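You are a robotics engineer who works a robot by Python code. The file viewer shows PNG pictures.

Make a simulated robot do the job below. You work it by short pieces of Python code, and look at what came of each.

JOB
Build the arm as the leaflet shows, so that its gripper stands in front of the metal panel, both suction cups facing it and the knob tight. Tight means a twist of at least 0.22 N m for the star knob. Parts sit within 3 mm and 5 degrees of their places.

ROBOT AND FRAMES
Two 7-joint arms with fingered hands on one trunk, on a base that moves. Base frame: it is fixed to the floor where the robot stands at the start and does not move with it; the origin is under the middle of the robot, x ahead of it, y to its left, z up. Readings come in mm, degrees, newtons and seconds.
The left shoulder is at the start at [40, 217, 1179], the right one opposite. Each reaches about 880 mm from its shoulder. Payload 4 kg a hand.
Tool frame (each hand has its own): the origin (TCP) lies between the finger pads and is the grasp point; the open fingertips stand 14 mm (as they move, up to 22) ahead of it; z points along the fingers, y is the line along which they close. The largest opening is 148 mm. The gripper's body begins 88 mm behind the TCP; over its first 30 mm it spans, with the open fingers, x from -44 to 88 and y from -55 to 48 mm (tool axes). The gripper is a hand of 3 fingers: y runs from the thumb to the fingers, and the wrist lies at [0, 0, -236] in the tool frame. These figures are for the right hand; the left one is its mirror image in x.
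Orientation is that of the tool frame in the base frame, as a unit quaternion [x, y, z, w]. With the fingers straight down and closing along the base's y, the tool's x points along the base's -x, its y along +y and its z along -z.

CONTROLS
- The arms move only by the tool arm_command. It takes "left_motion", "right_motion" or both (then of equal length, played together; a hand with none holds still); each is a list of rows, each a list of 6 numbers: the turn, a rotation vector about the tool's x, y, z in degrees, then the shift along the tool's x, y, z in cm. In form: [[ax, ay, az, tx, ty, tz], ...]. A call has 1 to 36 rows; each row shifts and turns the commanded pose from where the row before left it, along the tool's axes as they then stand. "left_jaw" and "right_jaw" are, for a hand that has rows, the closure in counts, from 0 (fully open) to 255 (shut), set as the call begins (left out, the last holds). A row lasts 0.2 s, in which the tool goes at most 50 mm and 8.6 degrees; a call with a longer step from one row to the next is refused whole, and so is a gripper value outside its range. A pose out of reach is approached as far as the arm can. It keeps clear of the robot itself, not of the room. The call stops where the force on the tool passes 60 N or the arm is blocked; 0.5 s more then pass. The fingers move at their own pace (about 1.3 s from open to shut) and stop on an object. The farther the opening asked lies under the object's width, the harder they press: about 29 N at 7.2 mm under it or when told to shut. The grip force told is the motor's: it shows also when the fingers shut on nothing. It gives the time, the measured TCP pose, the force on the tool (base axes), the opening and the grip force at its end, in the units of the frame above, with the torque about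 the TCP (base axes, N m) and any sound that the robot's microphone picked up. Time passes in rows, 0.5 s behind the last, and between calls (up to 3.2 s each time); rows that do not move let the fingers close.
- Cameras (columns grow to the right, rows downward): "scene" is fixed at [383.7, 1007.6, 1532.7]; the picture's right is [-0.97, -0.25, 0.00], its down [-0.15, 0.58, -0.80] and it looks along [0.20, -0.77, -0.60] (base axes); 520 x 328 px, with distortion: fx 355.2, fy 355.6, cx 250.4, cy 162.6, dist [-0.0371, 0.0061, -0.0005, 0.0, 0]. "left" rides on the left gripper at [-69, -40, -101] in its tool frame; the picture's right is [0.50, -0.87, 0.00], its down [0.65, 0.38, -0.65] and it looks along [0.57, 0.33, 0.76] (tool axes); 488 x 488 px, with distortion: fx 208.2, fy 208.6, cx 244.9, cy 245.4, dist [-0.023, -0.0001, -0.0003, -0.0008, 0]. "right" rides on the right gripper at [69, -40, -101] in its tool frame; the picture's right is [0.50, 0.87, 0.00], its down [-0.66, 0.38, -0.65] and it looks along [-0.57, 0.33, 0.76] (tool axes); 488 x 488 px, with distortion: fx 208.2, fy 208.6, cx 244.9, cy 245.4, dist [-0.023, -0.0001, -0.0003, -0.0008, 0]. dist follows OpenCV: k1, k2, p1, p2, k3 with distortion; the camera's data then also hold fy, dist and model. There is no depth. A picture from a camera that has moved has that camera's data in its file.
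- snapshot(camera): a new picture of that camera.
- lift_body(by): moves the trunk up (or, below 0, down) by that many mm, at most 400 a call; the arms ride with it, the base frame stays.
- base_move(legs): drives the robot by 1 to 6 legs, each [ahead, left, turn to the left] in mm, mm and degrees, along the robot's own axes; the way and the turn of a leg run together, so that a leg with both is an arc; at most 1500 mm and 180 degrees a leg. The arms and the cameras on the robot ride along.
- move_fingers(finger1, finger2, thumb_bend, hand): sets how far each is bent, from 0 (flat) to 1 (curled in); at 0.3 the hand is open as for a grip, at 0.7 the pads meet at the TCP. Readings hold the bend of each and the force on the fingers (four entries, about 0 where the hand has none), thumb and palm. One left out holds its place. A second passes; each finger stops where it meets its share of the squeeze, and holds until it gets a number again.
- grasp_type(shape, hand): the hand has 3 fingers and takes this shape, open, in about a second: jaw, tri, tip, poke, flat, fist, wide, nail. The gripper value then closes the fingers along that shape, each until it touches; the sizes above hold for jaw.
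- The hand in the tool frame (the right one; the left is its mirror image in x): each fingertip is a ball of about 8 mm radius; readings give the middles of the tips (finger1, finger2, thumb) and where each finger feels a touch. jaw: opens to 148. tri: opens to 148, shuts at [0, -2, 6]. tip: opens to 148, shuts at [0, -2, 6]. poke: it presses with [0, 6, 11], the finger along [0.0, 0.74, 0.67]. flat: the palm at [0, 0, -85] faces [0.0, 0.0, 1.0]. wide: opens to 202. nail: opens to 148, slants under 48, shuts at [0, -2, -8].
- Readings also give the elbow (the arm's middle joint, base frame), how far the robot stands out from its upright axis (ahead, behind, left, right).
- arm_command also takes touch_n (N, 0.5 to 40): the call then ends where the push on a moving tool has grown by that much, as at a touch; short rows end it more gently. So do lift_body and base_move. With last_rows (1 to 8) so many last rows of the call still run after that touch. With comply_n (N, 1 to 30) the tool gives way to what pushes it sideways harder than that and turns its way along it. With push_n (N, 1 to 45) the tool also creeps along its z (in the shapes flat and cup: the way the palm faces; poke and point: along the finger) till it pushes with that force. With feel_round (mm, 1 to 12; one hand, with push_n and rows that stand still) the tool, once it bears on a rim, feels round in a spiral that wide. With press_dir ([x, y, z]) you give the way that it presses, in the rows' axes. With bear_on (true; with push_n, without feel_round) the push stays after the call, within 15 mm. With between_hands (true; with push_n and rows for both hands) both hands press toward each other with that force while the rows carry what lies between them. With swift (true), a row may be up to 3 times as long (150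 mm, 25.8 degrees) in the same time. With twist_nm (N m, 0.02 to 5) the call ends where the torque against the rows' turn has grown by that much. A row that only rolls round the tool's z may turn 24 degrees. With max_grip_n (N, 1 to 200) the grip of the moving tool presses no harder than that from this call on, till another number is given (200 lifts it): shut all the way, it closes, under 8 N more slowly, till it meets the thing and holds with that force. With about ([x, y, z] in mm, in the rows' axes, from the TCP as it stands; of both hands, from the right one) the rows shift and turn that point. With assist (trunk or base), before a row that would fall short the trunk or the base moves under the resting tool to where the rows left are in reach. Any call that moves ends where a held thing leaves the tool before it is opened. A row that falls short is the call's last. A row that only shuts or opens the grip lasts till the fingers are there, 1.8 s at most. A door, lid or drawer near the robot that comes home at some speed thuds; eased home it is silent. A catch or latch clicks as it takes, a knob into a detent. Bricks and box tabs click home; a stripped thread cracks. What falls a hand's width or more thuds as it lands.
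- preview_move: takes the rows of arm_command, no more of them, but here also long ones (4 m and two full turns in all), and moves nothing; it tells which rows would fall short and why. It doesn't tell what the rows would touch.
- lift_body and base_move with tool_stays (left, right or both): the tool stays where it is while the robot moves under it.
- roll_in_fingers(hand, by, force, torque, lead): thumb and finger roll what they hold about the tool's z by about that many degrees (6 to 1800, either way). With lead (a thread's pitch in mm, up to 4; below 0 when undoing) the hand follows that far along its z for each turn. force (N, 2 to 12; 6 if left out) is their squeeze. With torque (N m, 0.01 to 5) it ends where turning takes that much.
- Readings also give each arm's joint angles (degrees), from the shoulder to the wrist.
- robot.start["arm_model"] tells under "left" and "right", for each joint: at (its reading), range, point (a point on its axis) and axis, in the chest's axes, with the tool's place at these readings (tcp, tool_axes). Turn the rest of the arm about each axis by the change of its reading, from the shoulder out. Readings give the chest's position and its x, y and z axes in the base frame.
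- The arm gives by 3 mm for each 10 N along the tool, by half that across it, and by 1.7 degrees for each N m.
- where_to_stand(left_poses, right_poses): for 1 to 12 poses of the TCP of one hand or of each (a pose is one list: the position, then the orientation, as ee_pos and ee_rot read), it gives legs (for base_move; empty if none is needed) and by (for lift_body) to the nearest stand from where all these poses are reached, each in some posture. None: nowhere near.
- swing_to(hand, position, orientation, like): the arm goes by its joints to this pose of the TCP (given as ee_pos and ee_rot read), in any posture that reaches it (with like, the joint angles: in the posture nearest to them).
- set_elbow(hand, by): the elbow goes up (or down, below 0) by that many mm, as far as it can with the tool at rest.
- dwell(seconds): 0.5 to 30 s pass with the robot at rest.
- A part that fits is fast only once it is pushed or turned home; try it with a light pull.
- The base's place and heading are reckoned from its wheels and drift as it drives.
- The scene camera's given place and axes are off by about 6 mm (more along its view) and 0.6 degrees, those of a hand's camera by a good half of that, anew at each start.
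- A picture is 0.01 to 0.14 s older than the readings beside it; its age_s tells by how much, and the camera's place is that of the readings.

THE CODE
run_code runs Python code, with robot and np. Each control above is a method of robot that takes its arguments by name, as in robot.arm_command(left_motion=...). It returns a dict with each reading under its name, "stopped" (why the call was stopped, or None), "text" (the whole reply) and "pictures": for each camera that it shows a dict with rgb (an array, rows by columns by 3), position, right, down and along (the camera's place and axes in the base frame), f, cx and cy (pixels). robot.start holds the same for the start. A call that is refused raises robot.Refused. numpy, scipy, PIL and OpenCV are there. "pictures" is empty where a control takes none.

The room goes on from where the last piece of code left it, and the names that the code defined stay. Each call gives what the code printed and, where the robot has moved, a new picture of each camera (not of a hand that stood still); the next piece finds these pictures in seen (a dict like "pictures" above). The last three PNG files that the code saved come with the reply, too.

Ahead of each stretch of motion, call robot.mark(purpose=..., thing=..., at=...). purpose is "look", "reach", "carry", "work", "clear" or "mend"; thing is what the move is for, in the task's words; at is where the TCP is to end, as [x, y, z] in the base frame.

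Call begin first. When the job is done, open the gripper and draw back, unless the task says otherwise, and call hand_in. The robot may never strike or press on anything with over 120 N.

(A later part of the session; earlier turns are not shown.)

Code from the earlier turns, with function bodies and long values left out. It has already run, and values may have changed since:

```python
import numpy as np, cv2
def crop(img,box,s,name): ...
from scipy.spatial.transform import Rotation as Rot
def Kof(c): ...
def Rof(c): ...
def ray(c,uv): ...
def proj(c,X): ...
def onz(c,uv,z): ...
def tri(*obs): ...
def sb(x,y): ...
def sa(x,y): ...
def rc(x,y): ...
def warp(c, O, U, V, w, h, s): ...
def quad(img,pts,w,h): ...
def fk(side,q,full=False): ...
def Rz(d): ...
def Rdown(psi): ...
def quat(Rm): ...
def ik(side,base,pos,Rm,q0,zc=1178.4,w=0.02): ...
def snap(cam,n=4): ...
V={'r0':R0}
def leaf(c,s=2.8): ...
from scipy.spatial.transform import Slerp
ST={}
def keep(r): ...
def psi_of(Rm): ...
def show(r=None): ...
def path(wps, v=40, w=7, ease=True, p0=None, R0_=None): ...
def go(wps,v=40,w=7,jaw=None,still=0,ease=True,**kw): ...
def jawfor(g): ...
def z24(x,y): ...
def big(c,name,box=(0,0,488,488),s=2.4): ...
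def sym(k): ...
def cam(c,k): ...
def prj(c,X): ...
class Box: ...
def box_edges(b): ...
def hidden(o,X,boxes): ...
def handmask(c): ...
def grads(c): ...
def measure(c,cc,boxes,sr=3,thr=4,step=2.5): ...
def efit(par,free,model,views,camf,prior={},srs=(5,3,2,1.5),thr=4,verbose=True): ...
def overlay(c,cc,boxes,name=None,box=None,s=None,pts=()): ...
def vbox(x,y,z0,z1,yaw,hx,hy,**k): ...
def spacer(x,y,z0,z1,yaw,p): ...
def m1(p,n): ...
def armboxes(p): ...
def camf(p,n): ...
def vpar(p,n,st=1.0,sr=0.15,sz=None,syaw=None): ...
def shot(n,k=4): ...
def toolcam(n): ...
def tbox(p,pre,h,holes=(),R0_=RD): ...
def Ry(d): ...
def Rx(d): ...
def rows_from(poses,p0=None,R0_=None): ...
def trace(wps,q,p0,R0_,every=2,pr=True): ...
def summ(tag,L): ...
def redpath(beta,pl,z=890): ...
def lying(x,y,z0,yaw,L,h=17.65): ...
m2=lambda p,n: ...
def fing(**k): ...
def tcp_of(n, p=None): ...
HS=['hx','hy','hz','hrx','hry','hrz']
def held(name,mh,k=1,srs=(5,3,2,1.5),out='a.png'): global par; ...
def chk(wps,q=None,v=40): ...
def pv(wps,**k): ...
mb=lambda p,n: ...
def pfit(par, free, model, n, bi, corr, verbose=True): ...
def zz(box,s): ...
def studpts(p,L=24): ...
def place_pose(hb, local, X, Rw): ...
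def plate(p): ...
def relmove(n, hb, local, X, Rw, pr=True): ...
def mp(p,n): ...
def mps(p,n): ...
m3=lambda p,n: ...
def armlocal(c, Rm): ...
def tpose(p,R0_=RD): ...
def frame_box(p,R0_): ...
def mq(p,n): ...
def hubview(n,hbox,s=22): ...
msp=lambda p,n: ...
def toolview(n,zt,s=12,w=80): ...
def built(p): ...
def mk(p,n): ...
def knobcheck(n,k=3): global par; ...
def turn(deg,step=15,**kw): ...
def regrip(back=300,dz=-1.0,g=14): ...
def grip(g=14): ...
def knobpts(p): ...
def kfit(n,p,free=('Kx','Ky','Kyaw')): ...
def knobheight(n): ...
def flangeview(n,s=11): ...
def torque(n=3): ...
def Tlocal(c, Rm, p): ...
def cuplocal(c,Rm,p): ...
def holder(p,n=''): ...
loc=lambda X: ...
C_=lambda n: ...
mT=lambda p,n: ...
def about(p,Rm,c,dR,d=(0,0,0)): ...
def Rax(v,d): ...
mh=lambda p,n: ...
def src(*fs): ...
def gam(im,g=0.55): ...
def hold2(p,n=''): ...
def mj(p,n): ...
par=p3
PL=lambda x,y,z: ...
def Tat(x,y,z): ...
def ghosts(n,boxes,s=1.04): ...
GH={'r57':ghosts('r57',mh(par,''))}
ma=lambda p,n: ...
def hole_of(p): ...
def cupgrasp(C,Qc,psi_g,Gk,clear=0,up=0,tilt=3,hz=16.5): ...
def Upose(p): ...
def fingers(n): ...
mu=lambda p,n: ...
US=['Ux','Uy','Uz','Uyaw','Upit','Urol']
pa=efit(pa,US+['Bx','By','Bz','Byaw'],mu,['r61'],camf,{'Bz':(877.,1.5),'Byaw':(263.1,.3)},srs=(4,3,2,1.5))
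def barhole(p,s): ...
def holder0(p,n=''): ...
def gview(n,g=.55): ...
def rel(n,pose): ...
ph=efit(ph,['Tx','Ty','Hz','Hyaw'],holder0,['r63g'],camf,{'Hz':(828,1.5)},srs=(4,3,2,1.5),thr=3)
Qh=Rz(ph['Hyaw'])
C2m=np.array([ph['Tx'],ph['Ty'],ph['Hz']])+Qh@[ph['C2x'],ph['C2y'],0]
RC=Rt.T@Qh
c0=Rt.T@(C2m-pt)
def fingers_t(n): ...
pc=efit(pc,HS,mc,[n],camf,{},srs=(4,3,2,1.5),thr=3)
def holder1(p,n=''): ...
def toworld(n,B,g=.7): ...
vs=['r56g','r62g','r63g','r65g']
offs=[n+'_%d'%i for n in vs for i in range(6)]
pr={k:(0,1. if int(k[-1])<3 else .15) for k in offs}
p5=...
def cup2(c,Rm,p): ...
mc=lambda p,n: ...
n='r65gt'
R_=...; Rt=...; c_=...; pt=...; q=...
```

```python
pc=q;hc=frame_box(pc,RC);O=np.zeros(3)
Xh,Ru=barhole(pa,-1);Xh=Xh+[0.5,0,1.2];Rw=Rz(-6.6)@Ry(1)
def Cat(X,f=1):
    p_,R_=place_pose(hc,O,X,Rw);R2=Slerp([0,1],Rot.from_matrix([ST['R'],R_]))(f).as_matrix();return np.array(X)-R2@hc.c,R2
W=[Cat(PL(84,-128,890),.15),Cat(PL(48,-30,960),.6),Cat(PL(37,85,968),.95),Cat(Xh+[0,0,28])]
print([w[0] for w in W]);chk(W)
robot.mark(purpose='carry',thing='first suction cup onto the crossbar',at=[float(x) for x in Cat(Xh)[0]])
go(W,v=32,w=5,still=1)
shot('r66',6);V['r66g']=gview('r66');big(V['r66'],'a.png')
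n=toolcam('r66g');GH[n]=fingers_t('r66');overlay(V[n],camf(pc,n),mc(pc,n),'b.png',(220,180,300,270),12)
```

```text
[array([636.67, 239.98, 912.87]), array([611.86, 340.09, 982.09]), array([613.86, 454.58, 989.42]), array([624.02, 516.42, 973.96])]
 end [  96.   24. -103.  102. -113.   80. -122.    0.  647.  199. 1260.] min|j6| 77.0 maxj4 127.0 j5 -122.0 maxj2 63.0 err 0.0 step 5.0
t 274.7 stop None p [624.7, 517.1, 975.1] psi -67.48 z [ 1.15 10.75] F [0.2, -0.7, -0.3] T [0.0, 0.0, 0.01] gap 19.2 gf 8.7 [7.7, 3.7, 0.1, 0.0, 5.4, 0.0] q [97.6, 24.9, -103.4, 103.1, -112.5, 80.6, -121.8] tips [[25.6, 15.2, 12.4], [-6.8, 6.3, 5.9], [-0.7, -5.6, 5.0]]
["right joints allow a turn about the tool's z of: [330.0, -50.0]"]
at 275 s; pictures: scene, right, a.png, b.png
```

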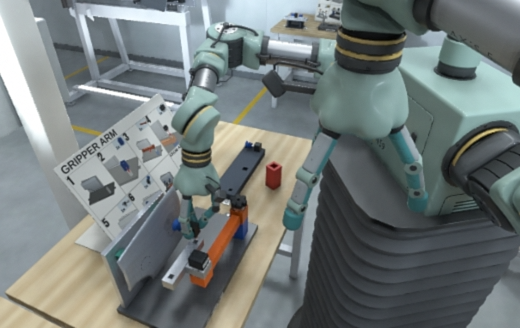

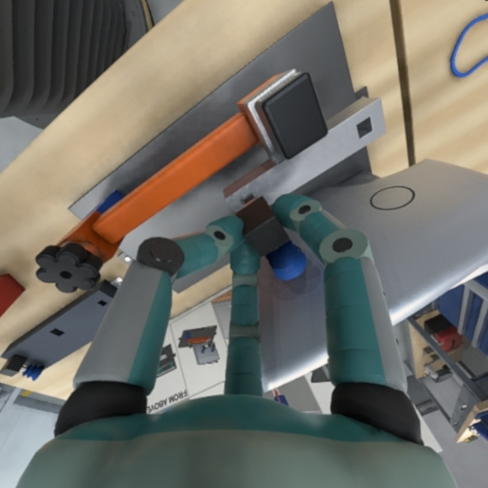

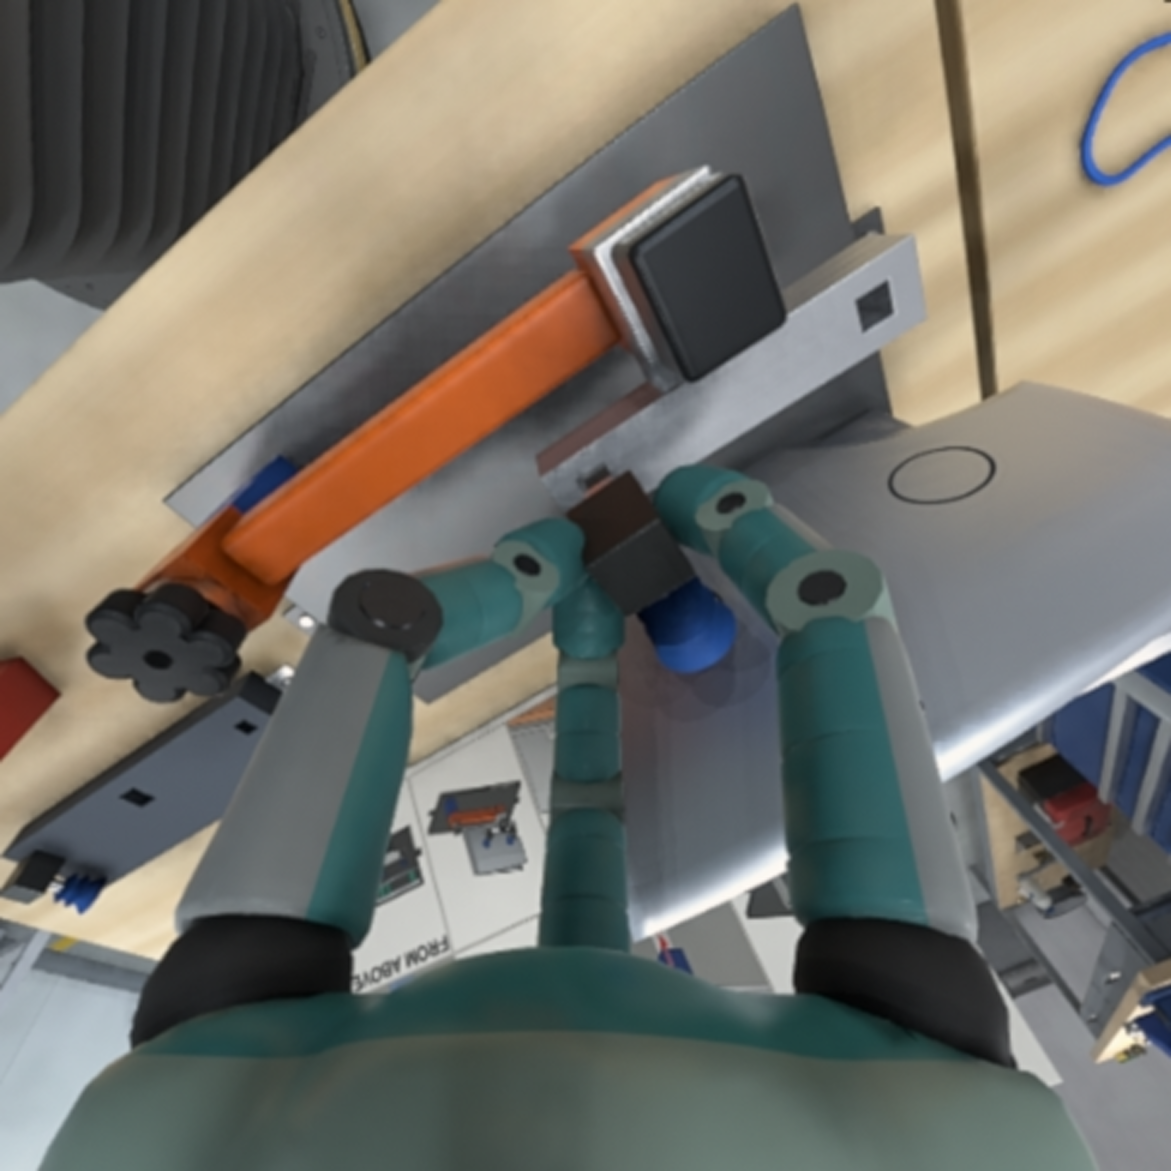

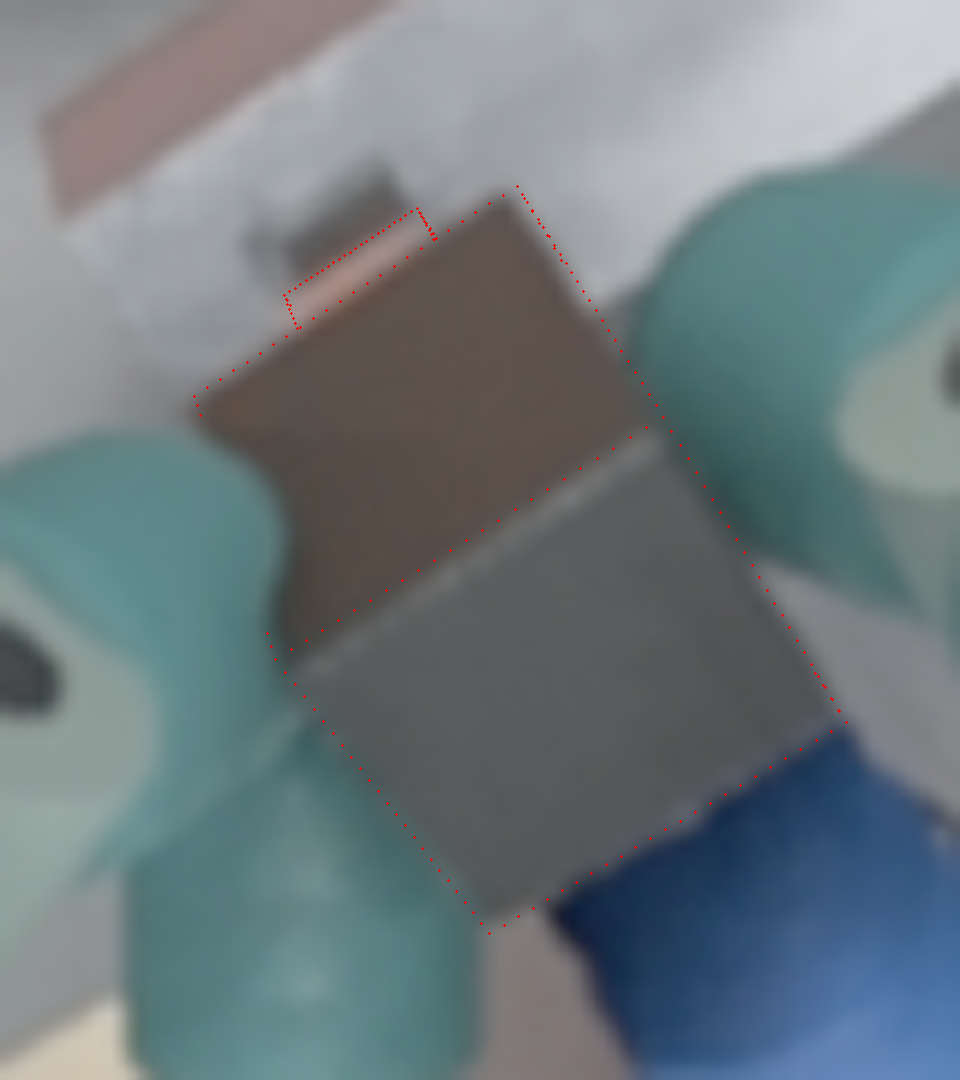

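```python
GH['r66']=fingers('r66')+toworld('r66',cup2(*tpose(pc,RC),pc),1.2)
pb=efit(pa,US+['Bx','By','Bz','Byaw'],mu,['r66'],camf,{'Bz':(877.,1.5),'Byaw':(263.1,.3)},srs=(4,3,2,1.5))
overlay(V['r66'],camf(pb,'r66'),mu(pb,'r66'),'a.png',(205,55,395,235),6)
Xh,Ru=barhole(pb,-1);print(Xh,barhole(pb,1)[0],hole_of(pb)[0])
relmove('r66',hc,[0,0,-pc['Pl']],Xh,Ru)
# joint fit with the earlier view, to sharpen the T-piece's own sizes
for n in ('r61','r66'):
    for i in range(6): pb[n+'_%d'%i]=0
offs=['r61_%d'%i for i in range(6)]
pj=efit(pb,US+['Bx','By','Bz','Byaw','Tbx','Tbw','Tbl','Tbh','Thy','Thh','Tsh','Tsw','Ts0','Tkx','Tkl','Tkw','Tkh']+offs,mu,['r61','r66'],camf,{k:(0,1.5 if int(k[-1])<3 else .2) for k in offs},srs=(2,1.5))
Xj,Rj=barhole(pj,-1);relmove('r66',hc,[0,0,-pc['Pl']],Xj,Rj)
overlay(V['r66'],camf(pj,'r66'),mu(pj,'r66'),'b.png',(205,55,395,235),6)
```

```text
Ux=593.47(0.10)  Uy=583.13(0.08)  Uz=908.46(0.19)  Uyaw=-7.33(0.07)  Upit=0.01(0.12)  Urol=-0.78(0.10)  Bx=571.69(0.10)  By=385.71(0.17)  Bz=876.23(0.36)  Byaw=263.19(0.04)
{'r66': (360, 0.42)}
[626.93 529.23 930.67] [639.55 627.39 929.33] [595.39 584.23 904.03]
now [628.15 531.01 938.55] want [626.93 529.23 930.67] turn [-0.7  -1.1  -0.91]
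Ux=593.08(66.10)  Uy=582.28(8.69)  Uz=911.44(0.66)  Uyaw=-7.49(0.08)  Upit=0.05(0.20)  Urol=-2.14(0.16)  Bx=571.72(0.10)  By=385.74(0.08)  Bz=876.55(0.32)  Byaw=263.20(0.04)  Tbx=37.26(66.67)  Tbw=12.80(0.09)  Tbl=64.68(0.27)  Tbh=20.68(0.46)  Thy=49.53(0.27)  Thh=5.02(0.08)  Tsh=20.30(0.52)  Tsw=16.71(0.08)  Ts0=-20.07(66.67)  Tkx=-0.65(66.67)  Tkl=16.23(0.06)  Tkw=13.77(0.05)  Tkh=42.80(0.64)  r61_0=1.63(0.50)  r61_1=-0.60(0.39)  r61_2=1.00(0.59)  r61_3=0.24(0.14)  r61_4=0.62(0.20)  r61_5=-0.19(0.08)
{'r61': (170, 0.35), 'r66': (375, 0.33)}
now [628.15 531.01 938.55] want [626.17 528.78 933.91] turn [-2.04 -0.9  -1.06]
at 275 s; pictures: a.png, b.png
```

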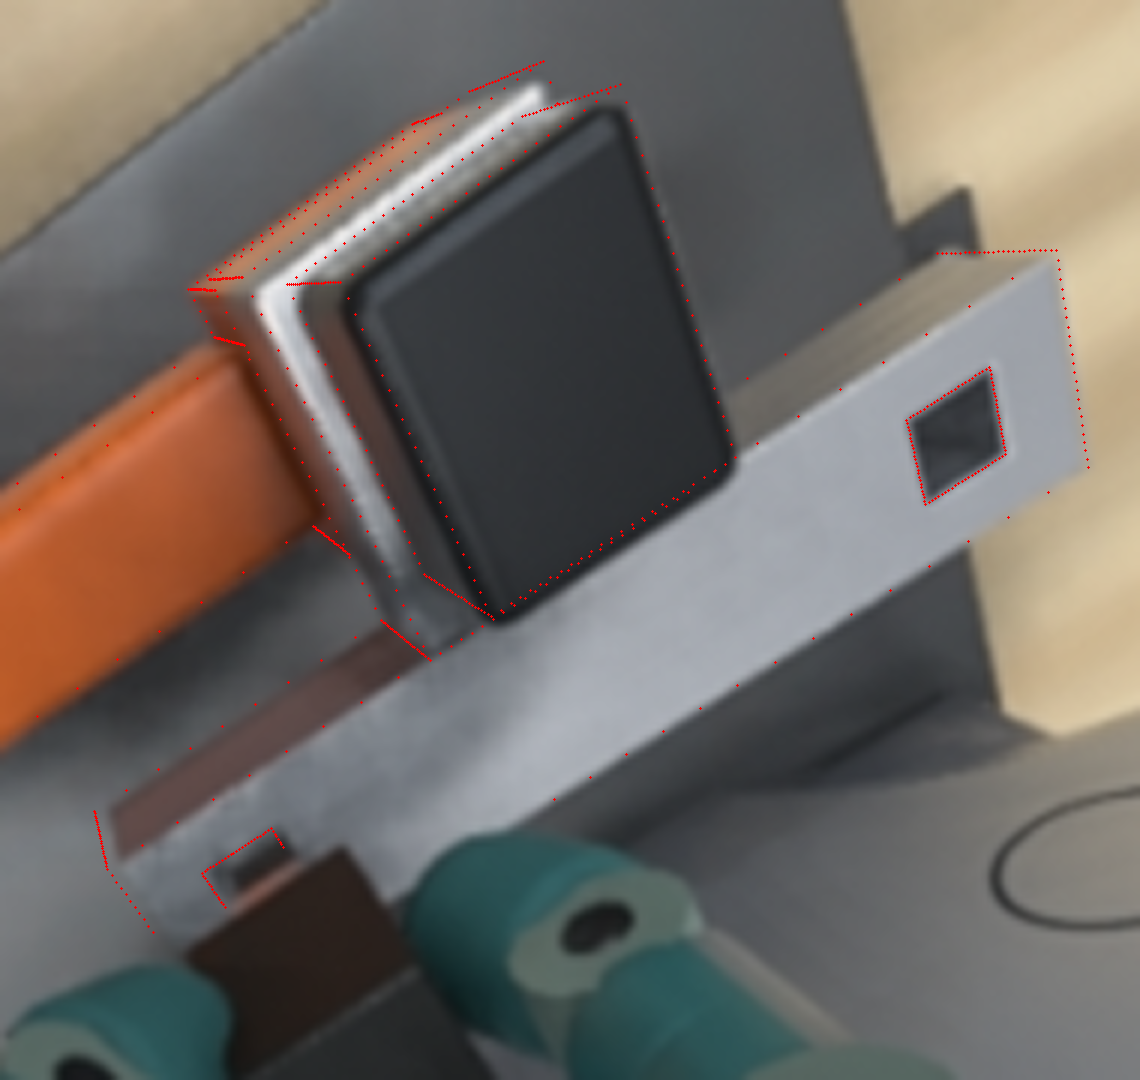

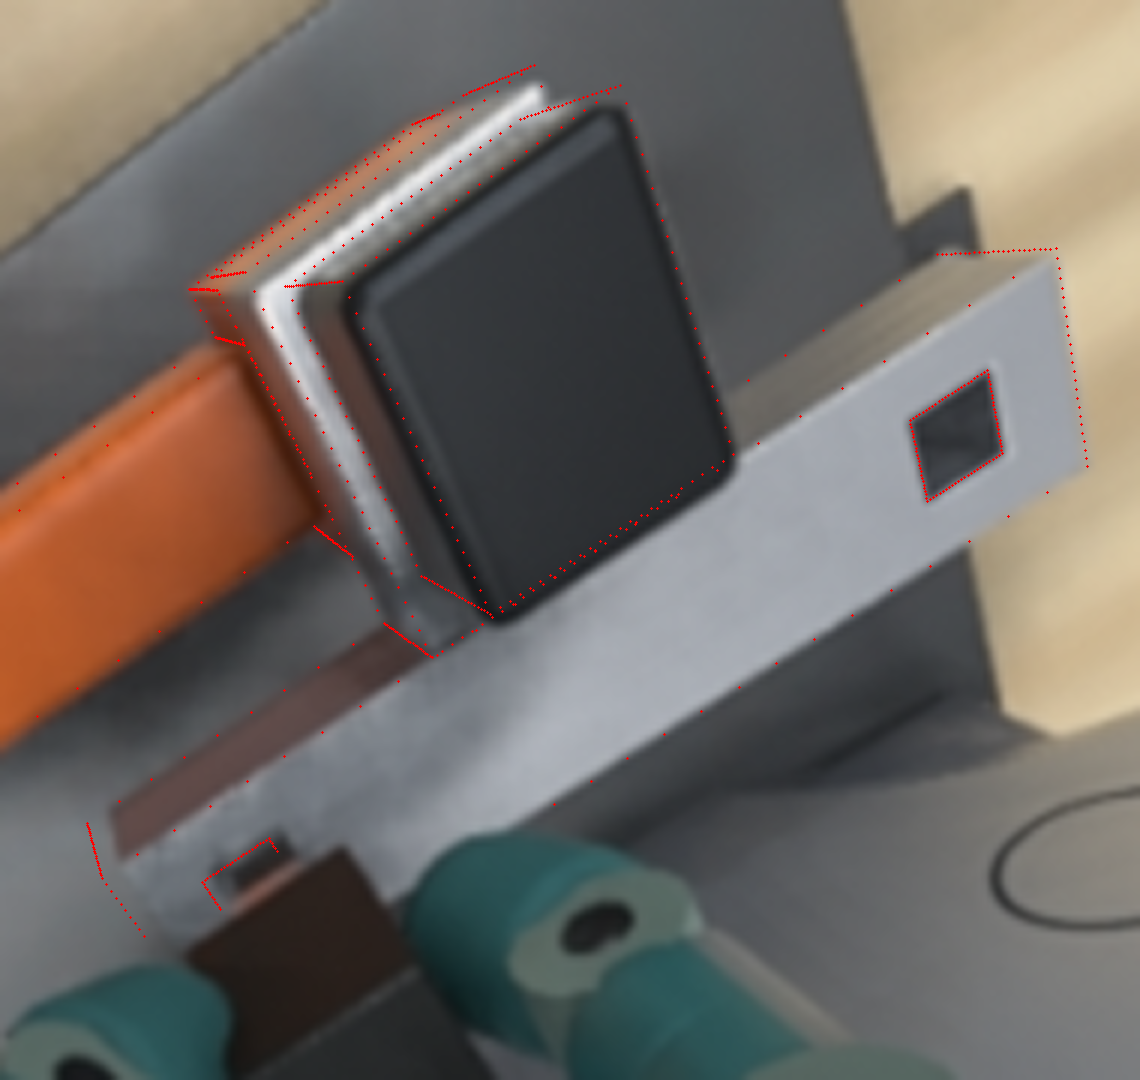

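```python
def mbar(p,n):
    B=Tlocal(*Upose(p),p)
    return [B[1]]+[Box(b.c,b.R,np.array(b.h)+g,ghost=True) for b,g in ((B[0],.5),(B[2],2.5))]+GH.get(n,[])
uv=lambda x,y:(205+x/6-.5,55+y/6-.5)
hw,hl,hh=pa['Tbw'],pa['Tbl'],pa['Tbh']/2
corr=[((-hw,-hl,-hh),uv(109,806)),((-hw,-hl,hh),uv(120,863)),((-hw,hl,hh),uv(1058,254)),((hw,hl,hh),uv(1088,470)),((-hw,hl,-hh),uv(940,253)),((-5.3,49.5-5.3,hh),uv(909,421)),((5.3,49.5+5.3,hh),uv(1006,455))]
pb=dict(pa)
for i in range(6): pb['r66_%d'%i]=0;pb['r61_%d'%i]=0
pb=pfit(pb,US,mbar,'r66',0,corr)
pb=efit(pb,US,mbar,['r66'],camf,{},srs=(2,1.5,1.2))
overlay(V['r66'],camf(pb,'r66'),mbar(pb,'r66'),'a.png',(205,75,395,235),6)
Xh,Ru=barhole(pb,-1);relmove('r66',hc,[0,0,-pc['Pl']],Xh,Ru)
pj=efit(pb,US+['Tbw','Tbl','Tbh','Thy','Thh']+offs,mbar,['r61','r66'],camf,dict({k:(0,1.2 if int(k[-1])<3 else .15) for k in offs},Uz=(905,1.5)),srs=(2,1.5,1.2))
Xj,Rj=barhole(pj,-1);relmove('r66',hc,[0,0,-pc['Pl']],Xj,Rj)
overlay(V['r66'],camf(pj,'r66'),mbar(pj,'r66'),'b.png',(215,170,295,240),14)
```

```text
{'Ux': np.float64(594.79), 'Uy': np.float64(584.42), 'Uz': np.float64(906.13), 'Uyaw': np.float64(-7.12), 'Upit': np.float64(0.65), 'Urol': np.float64(-0.12)} res [-0.2 -0.1  0.1  0.1 -0.1  0.  -0.  -0.4  0.2  0.2 -0.   0.1  0.   0. ]
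Ux=594.89(0.19)  Uy=584.15(0.15)  Uz=905.92(0.47)  Uyaw=-7.19(0.20)  Upit=-0.63(0.39)  Urol=-0.61(0.53)
{'r66': (72, 0.18)}
now [628.15 531.01 938.55] want [628.23 530.3  928.43] turn [-0.6  -1.76 -0.78]
Ux=595.34(0.40)  Uy=584.07(0.24)  Uz=904.84(0.92)  Uyaw=-6.89(0.18)  Upit=-0.77(0.49)  Urol=-0.02(0.51)  Tbw=13.00(0.13)  Tbl=64.59(0.40)  Tbh=21.75(0.61)  Thy=49.67(0.33)  Thh=5.07(0.09)  r61_0=-1.40(0.51)  r61_1=-0.03(0.61)  r61_2=0.30(0.81)  r61_3=-0.00(0.10)  r61_4=0.05(0.12)  r61_5=-0.02(0.09)
{'r61': (31, 0.14), 'r66': (74, 0.09)}
now [628.15 531.01 938.55] want [628.86 530.   927.14] turn [-0.02 -1.97 -0.49]
at 275 s; pictures: a.png, b.png
```

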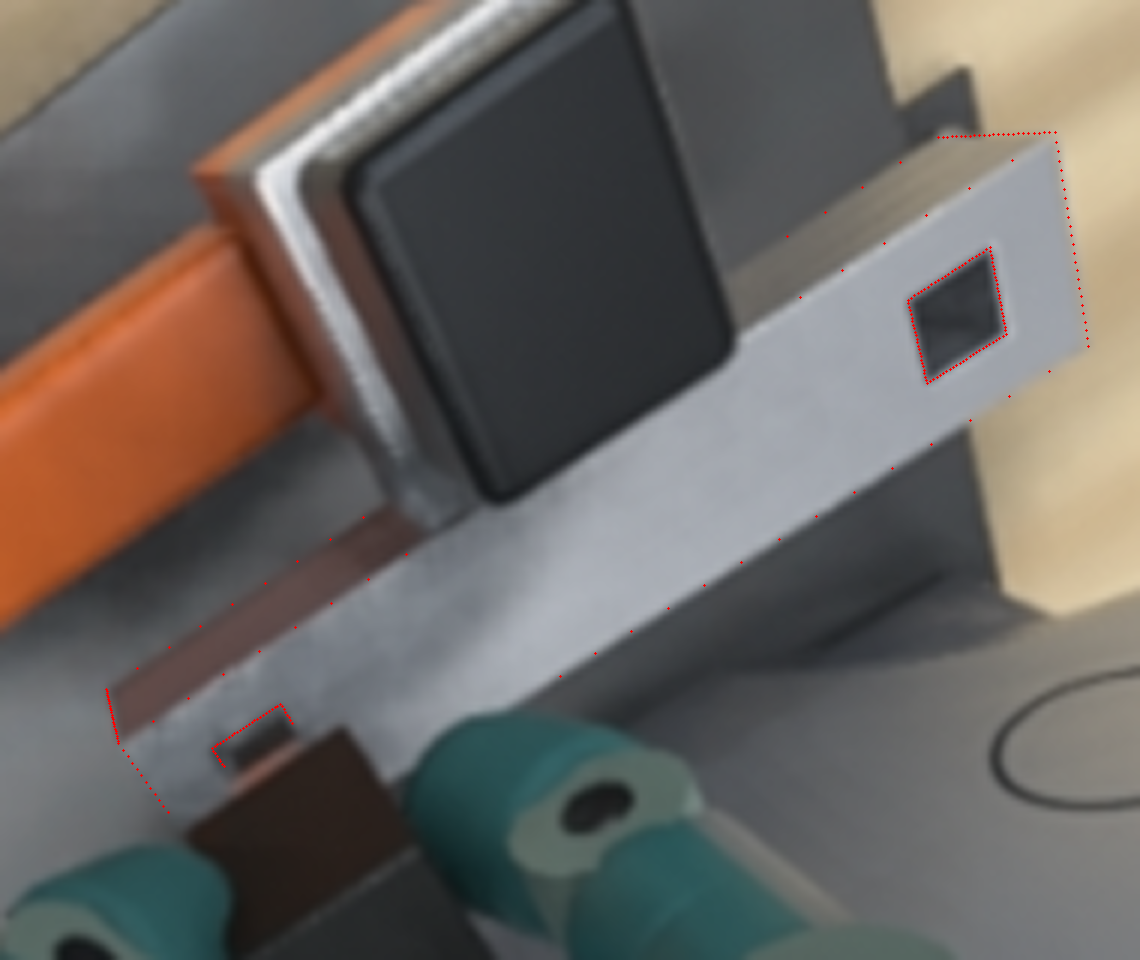

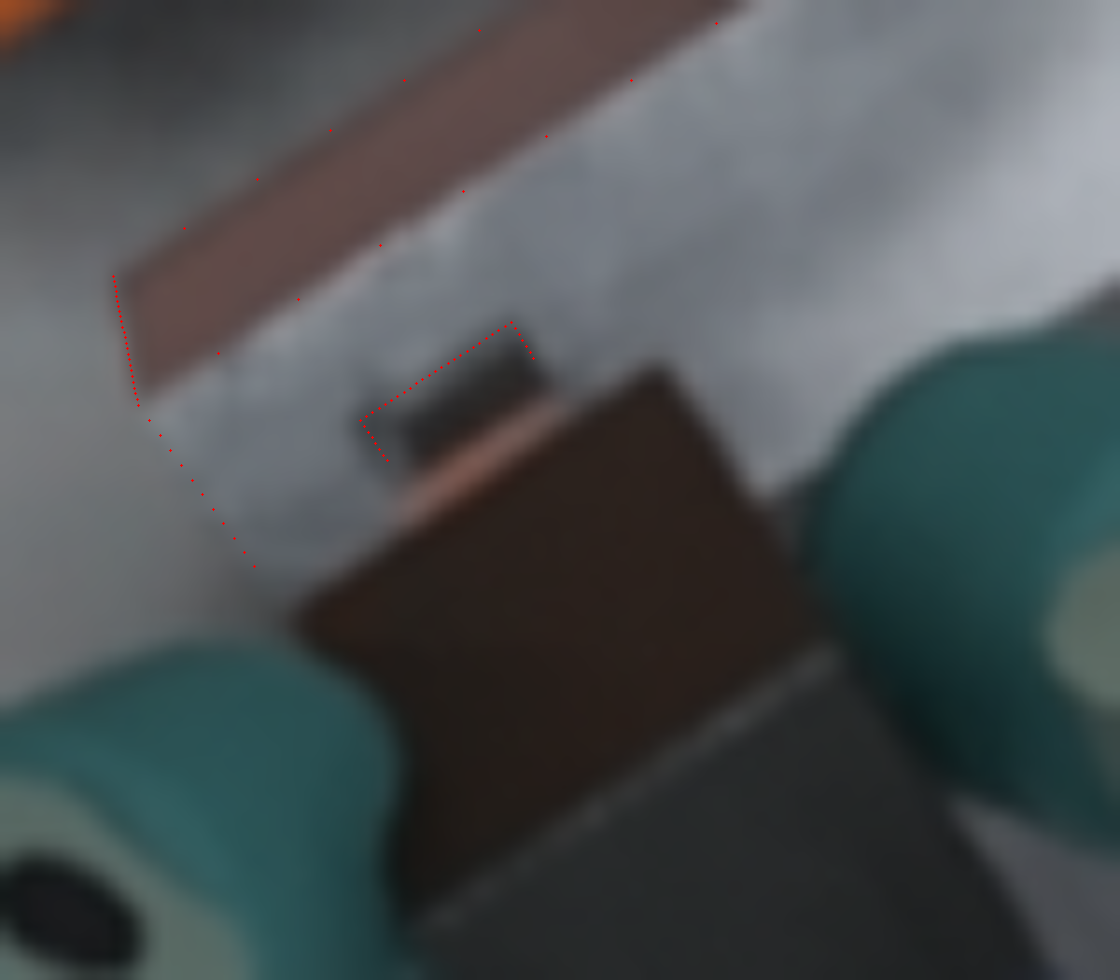

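```python
TIP=[0,0,-pc['Pl']];Rw=Rz(-7)
tg=relmove('r66',hc,TIP,[628.5,530.15,927.8+2.5],Rw)
go([tg],v=3,w=1,touch_n=2,still=1,ease=False)
def look(n,s=-1,box=(215,170,295,240)):
    global pj
    shot(n,6);GH[n]=fingers(n)+toworld(n,cup2(*tpose(pc,RC),pc),1.)
    pj=efit(pj,US,mbar,[n],camf,dict(Upit=(0,.4),Urol=(0,.3),Uz=(905.2,1.)),srs=(3,2,1.5,1.2))
    Xj,Rj=barhole(pj,s);relmove(n,hc,TIP,Xj,Rj)
    pt,Rt=tcp_of(n);B=[Box(pt+Rt@b.c,Rt@b.R,b.h,ghost=b.ghost) for b in cup2(*tpose(pc,RC),pc)]
    overlay(gview(n,.7),camf(pj,n),mbar(pj,n)[:3]+B,'a.png',box,14);crop(gview(n,.7)['rgb'],box,14,'b.png');return Xj
Xj=look('r67')
```

```text
now [628.15 531.01 938.55] want [628.5  530.15 930.3 ] turn [ 0.08 -1.21 -0.59]
t 275.9 stop None p [624.7, 515.0, 966.5] psi -68.05 z [ 2.25 10.87] F [-0.1, 0.7, 0.5] T [-0.01, 0.01, -0.01] gap 19.2 gf 8.7 [7.6, 3.6, 0.0, 0.1, 5.4, 0.1] q [96.9, 25.0, -104.1, 104.3, -114.8, 79.9, -119.2] tips [[25.6, 15.2, 12.4], [-6.8, 6.3, 5.9], [-0.7, -5.6, 5.0]]
["right joints allow a turn about the tool's z of: [320.0, -50.0]"]
Ux=595.03(0.15)  Uy=584.34(0.14)  Uz=904.53(0.30)  Uyaw=-7.02(0.10)  Upit=-0.67(0.31)  Urol=-0.02(0.18)
{'r67': (74, 0.12)}
now [628.57 529.09 929.18] want [628.46 530.19 926.76] turn [-0.1  -0.74  0.16]
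at 276 s; pictures: scene, right, a.png, b.png
```

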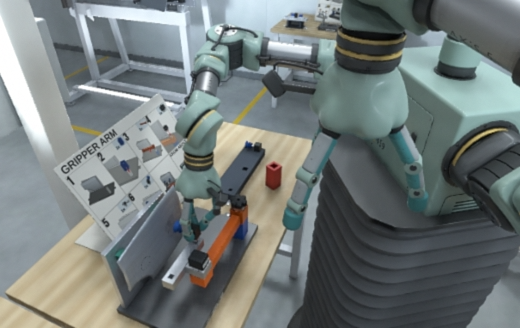

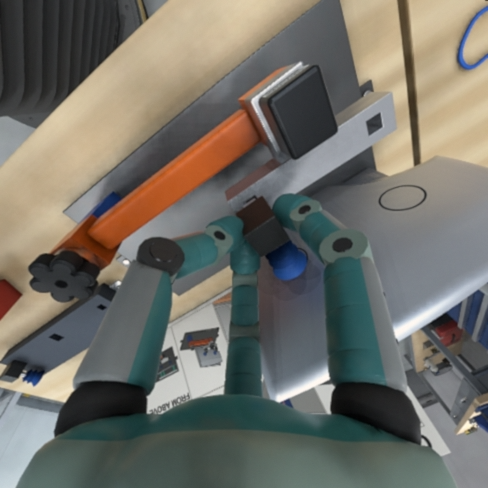

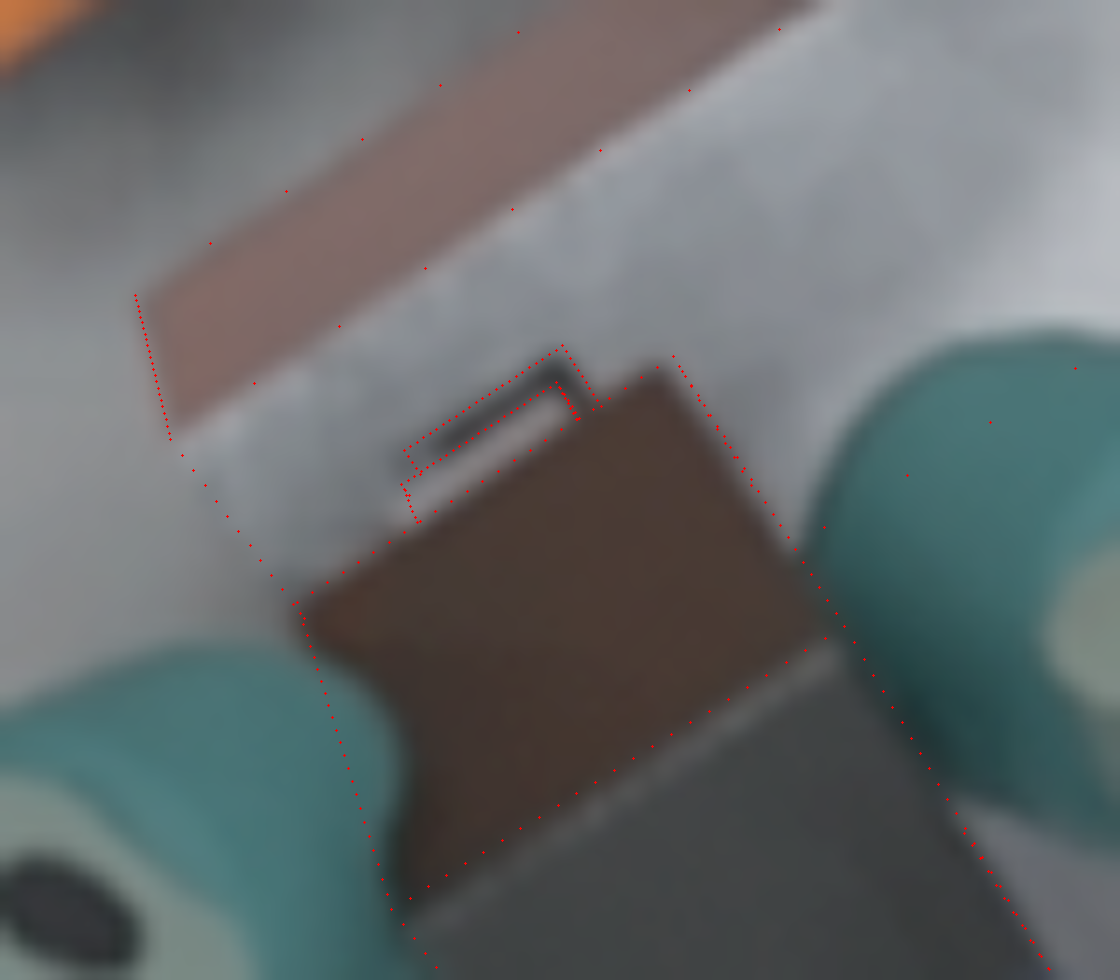

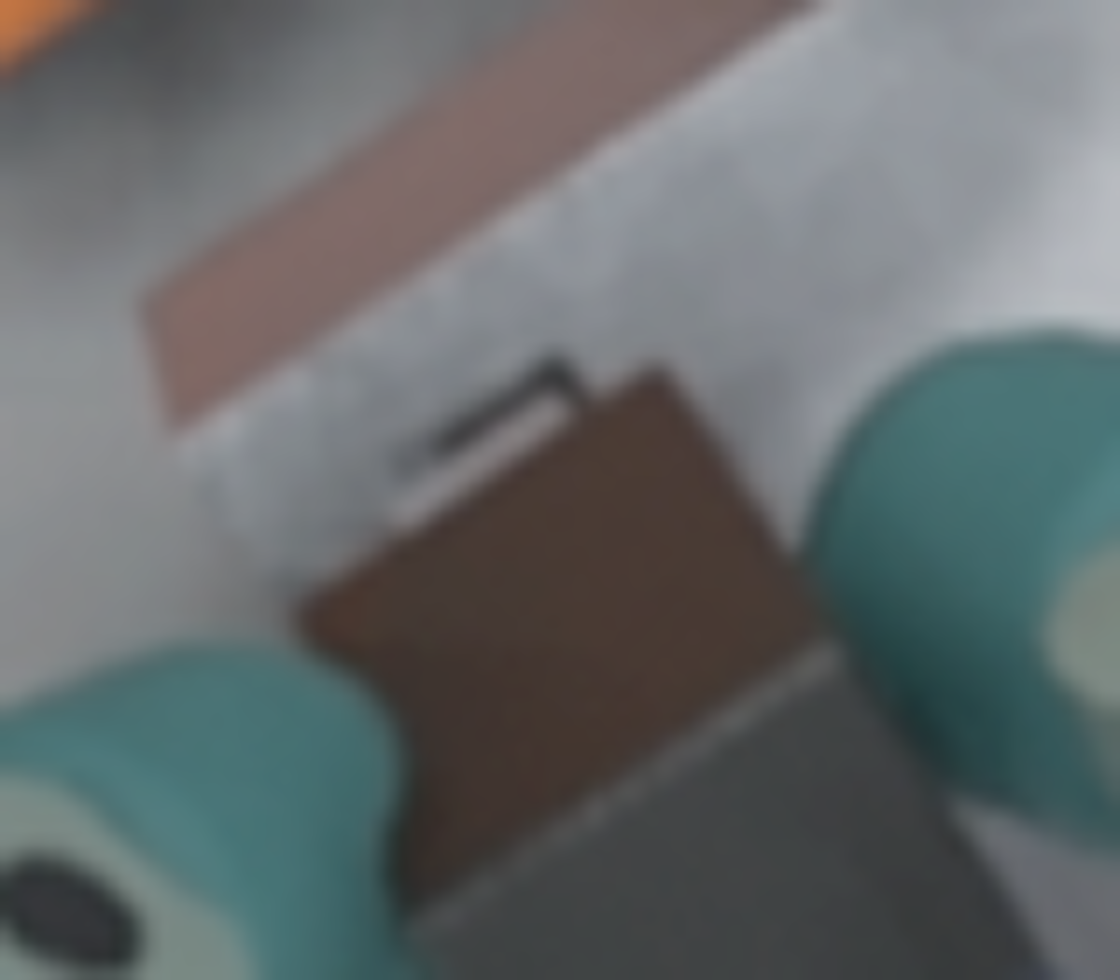

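```python
d=np.array([0.0,1.25,0]);p0=ST['p'].copy();R0_=ST['R'].copy()
poses=[(p0+d+[0,0,-z],R0_) for z in (0.2,0.8,2,3.5,5,7,9.5,12,14.5,16.5,18,19)]
r=keep(robot.arm_command(right_motion=rows_from(poses)+[[0]*6],touch_n=2.5));show(r)
Xj=look('r68')
```

```text
t 278.0 stop stopped in row 8 (right hand): the force on the tool changed by as much as was asked; the commanded pose now lies on the row's line, as far along as the tool got p [625.5, 516.9, 961.0] psi -68.21 z [ 2.33 10.96] F [1.1, -0.2, 0.7] T [0.02, 0.0, 0.0] gap 19.2 gf 9.0 [7.7, 4.1, 0.0, 0.0, 5.3, 0.0] q [96.2, 24.7, -104.4, 104.1, -115.3, 79.4, -118.7] tips [[25.6, 15.2, 12.4], [-6.8, 6.3, 5.9], [-0.7, -5.6, 5.0]]
["right joints allow a turn about the tool's z of: [320.0, -50.0]", "stopped in row 8 (right hand): the force on the tool changed by as much as was asked; the commanded pose now lies on the row's line, as far along as the tool got"]
Ux=594.61(0.13)  Uy=584.42(0.15)  Uz=903.94(0.26)  Uyaw=-7.89(0.10)  Upit=-0.01(0.20)  Urol=-0.01(0.18)
{'r68': (69, 0.09)}
now [627.31 530.24 922.28] want [627.47 529.73 925.71] turn [-0.11 -0.23 -0.81]
at 278 s; pictures: scene, right, a.png, b.png
```

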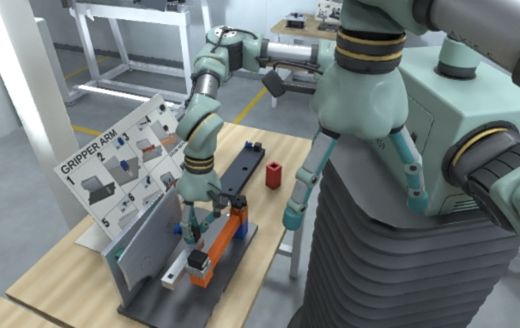

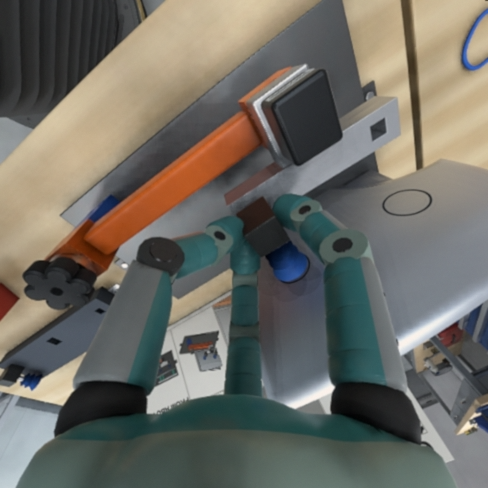

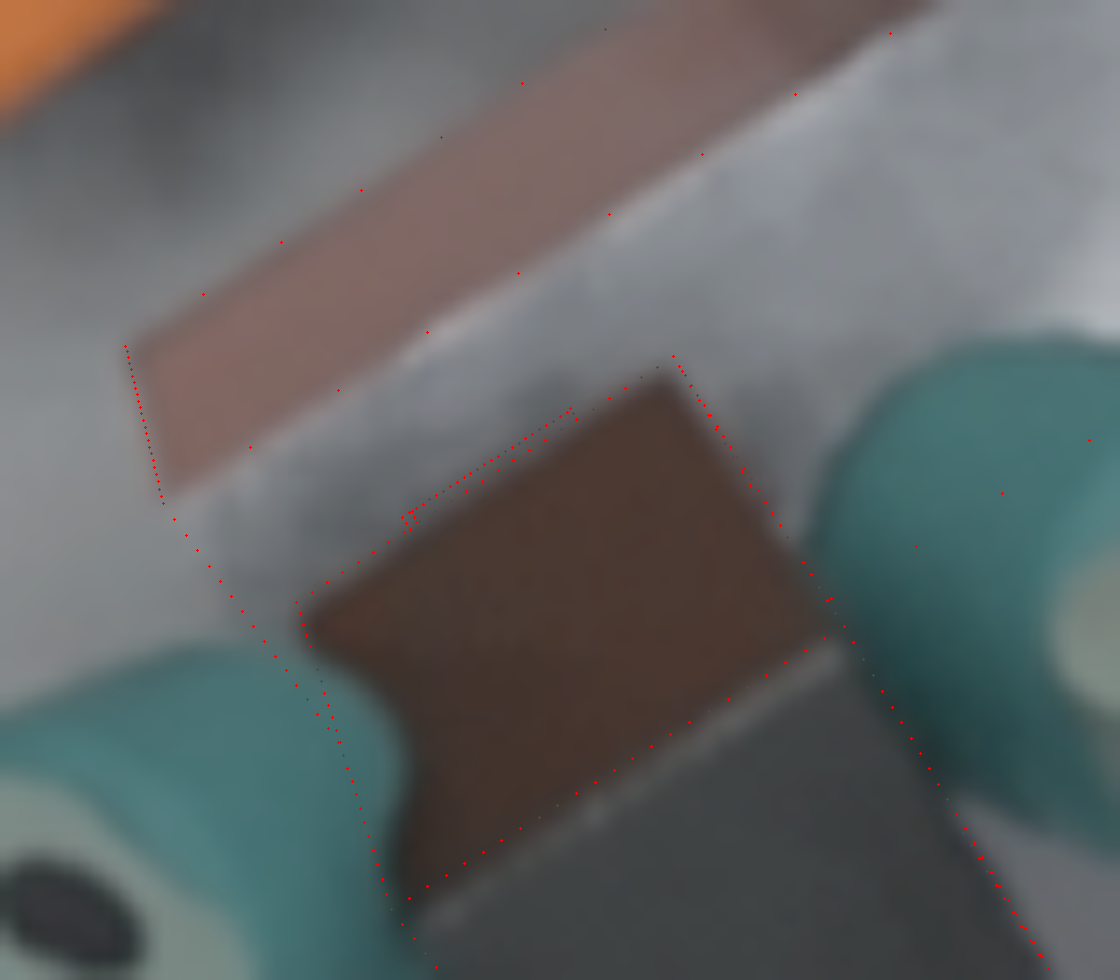

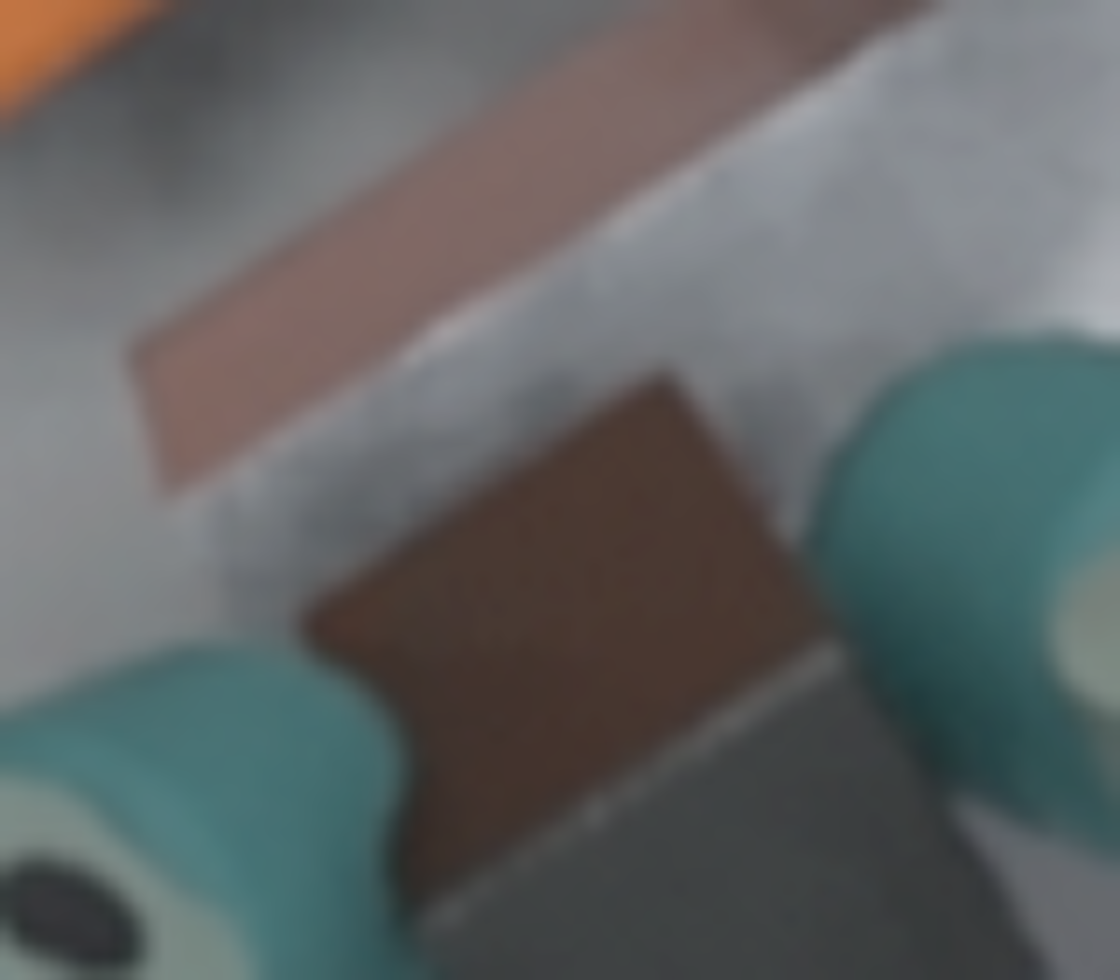

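```python
d=np.array([1.0,-.3,0]);p0=ST['p'].copy();R0_=ST['R'].copy()
poses=[(p0+d+[0,0,-z],R0_) for z in (0.3,1.2,2.7,4.5,6.5,8.5,10.5,12,13.3,14.3,15)]
r=keep(robot.arm_command(right_motion=rows_from(poses)+[[0]*6],touch_n=4));show(r)
Xj=look('r69');print('block bottom over the bar',(tcp_of('r69')[0]+tcp_of('r69')[1]@hc.c)[2]-Xj[2])
```

```text
t 279.6 stop stopped in row 5 (right hand): the force on the tool changed by as much as was asked; the commanded pose now lies on the row's line, as far along as the tool got p [625.6, 516.5, 958.3] psi -68.05 z [ 2.09 10.84] F [0.1, -0.8, -0.2] T [0.03, -0.01, 0.02] gap 19.2 gf 8.5 [7.8, 3.8, 0.0, 0.0, 5.5, 0.0] q [96.1, 24.8, -104.5, 103.9, -115.3, 79.2, -118.9] tips [[25.6, 15.2, 12.4], [-6.8, 6.3, 5.9], [-0.7, -5.6, 5.0]]
["right joints allow a turn about the tool's z of: [320.0, -50.0]", "stopped in row 5 (right hand): the force on the tool changed by as much as was asked; the commanded pose now lies on the row's line, as far along as the tool got"]
Ux=595.40(0.13)  Uy=585.18(0.14)  Uz=904.43(0.25)  Uyaw=-7.39(0.10)  Upit=0.10(0.22)  Urol=-0.01(0.18)
{'r69': (71, 0.13)}
now [629.06 531.02 920.94] want [628.78 530.76 926.11] turn [-0.11  0.02 -0.26]
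block bottom over the bar 11.346184210729689
at 280 s; pictures: scene, a.png, b.png
```

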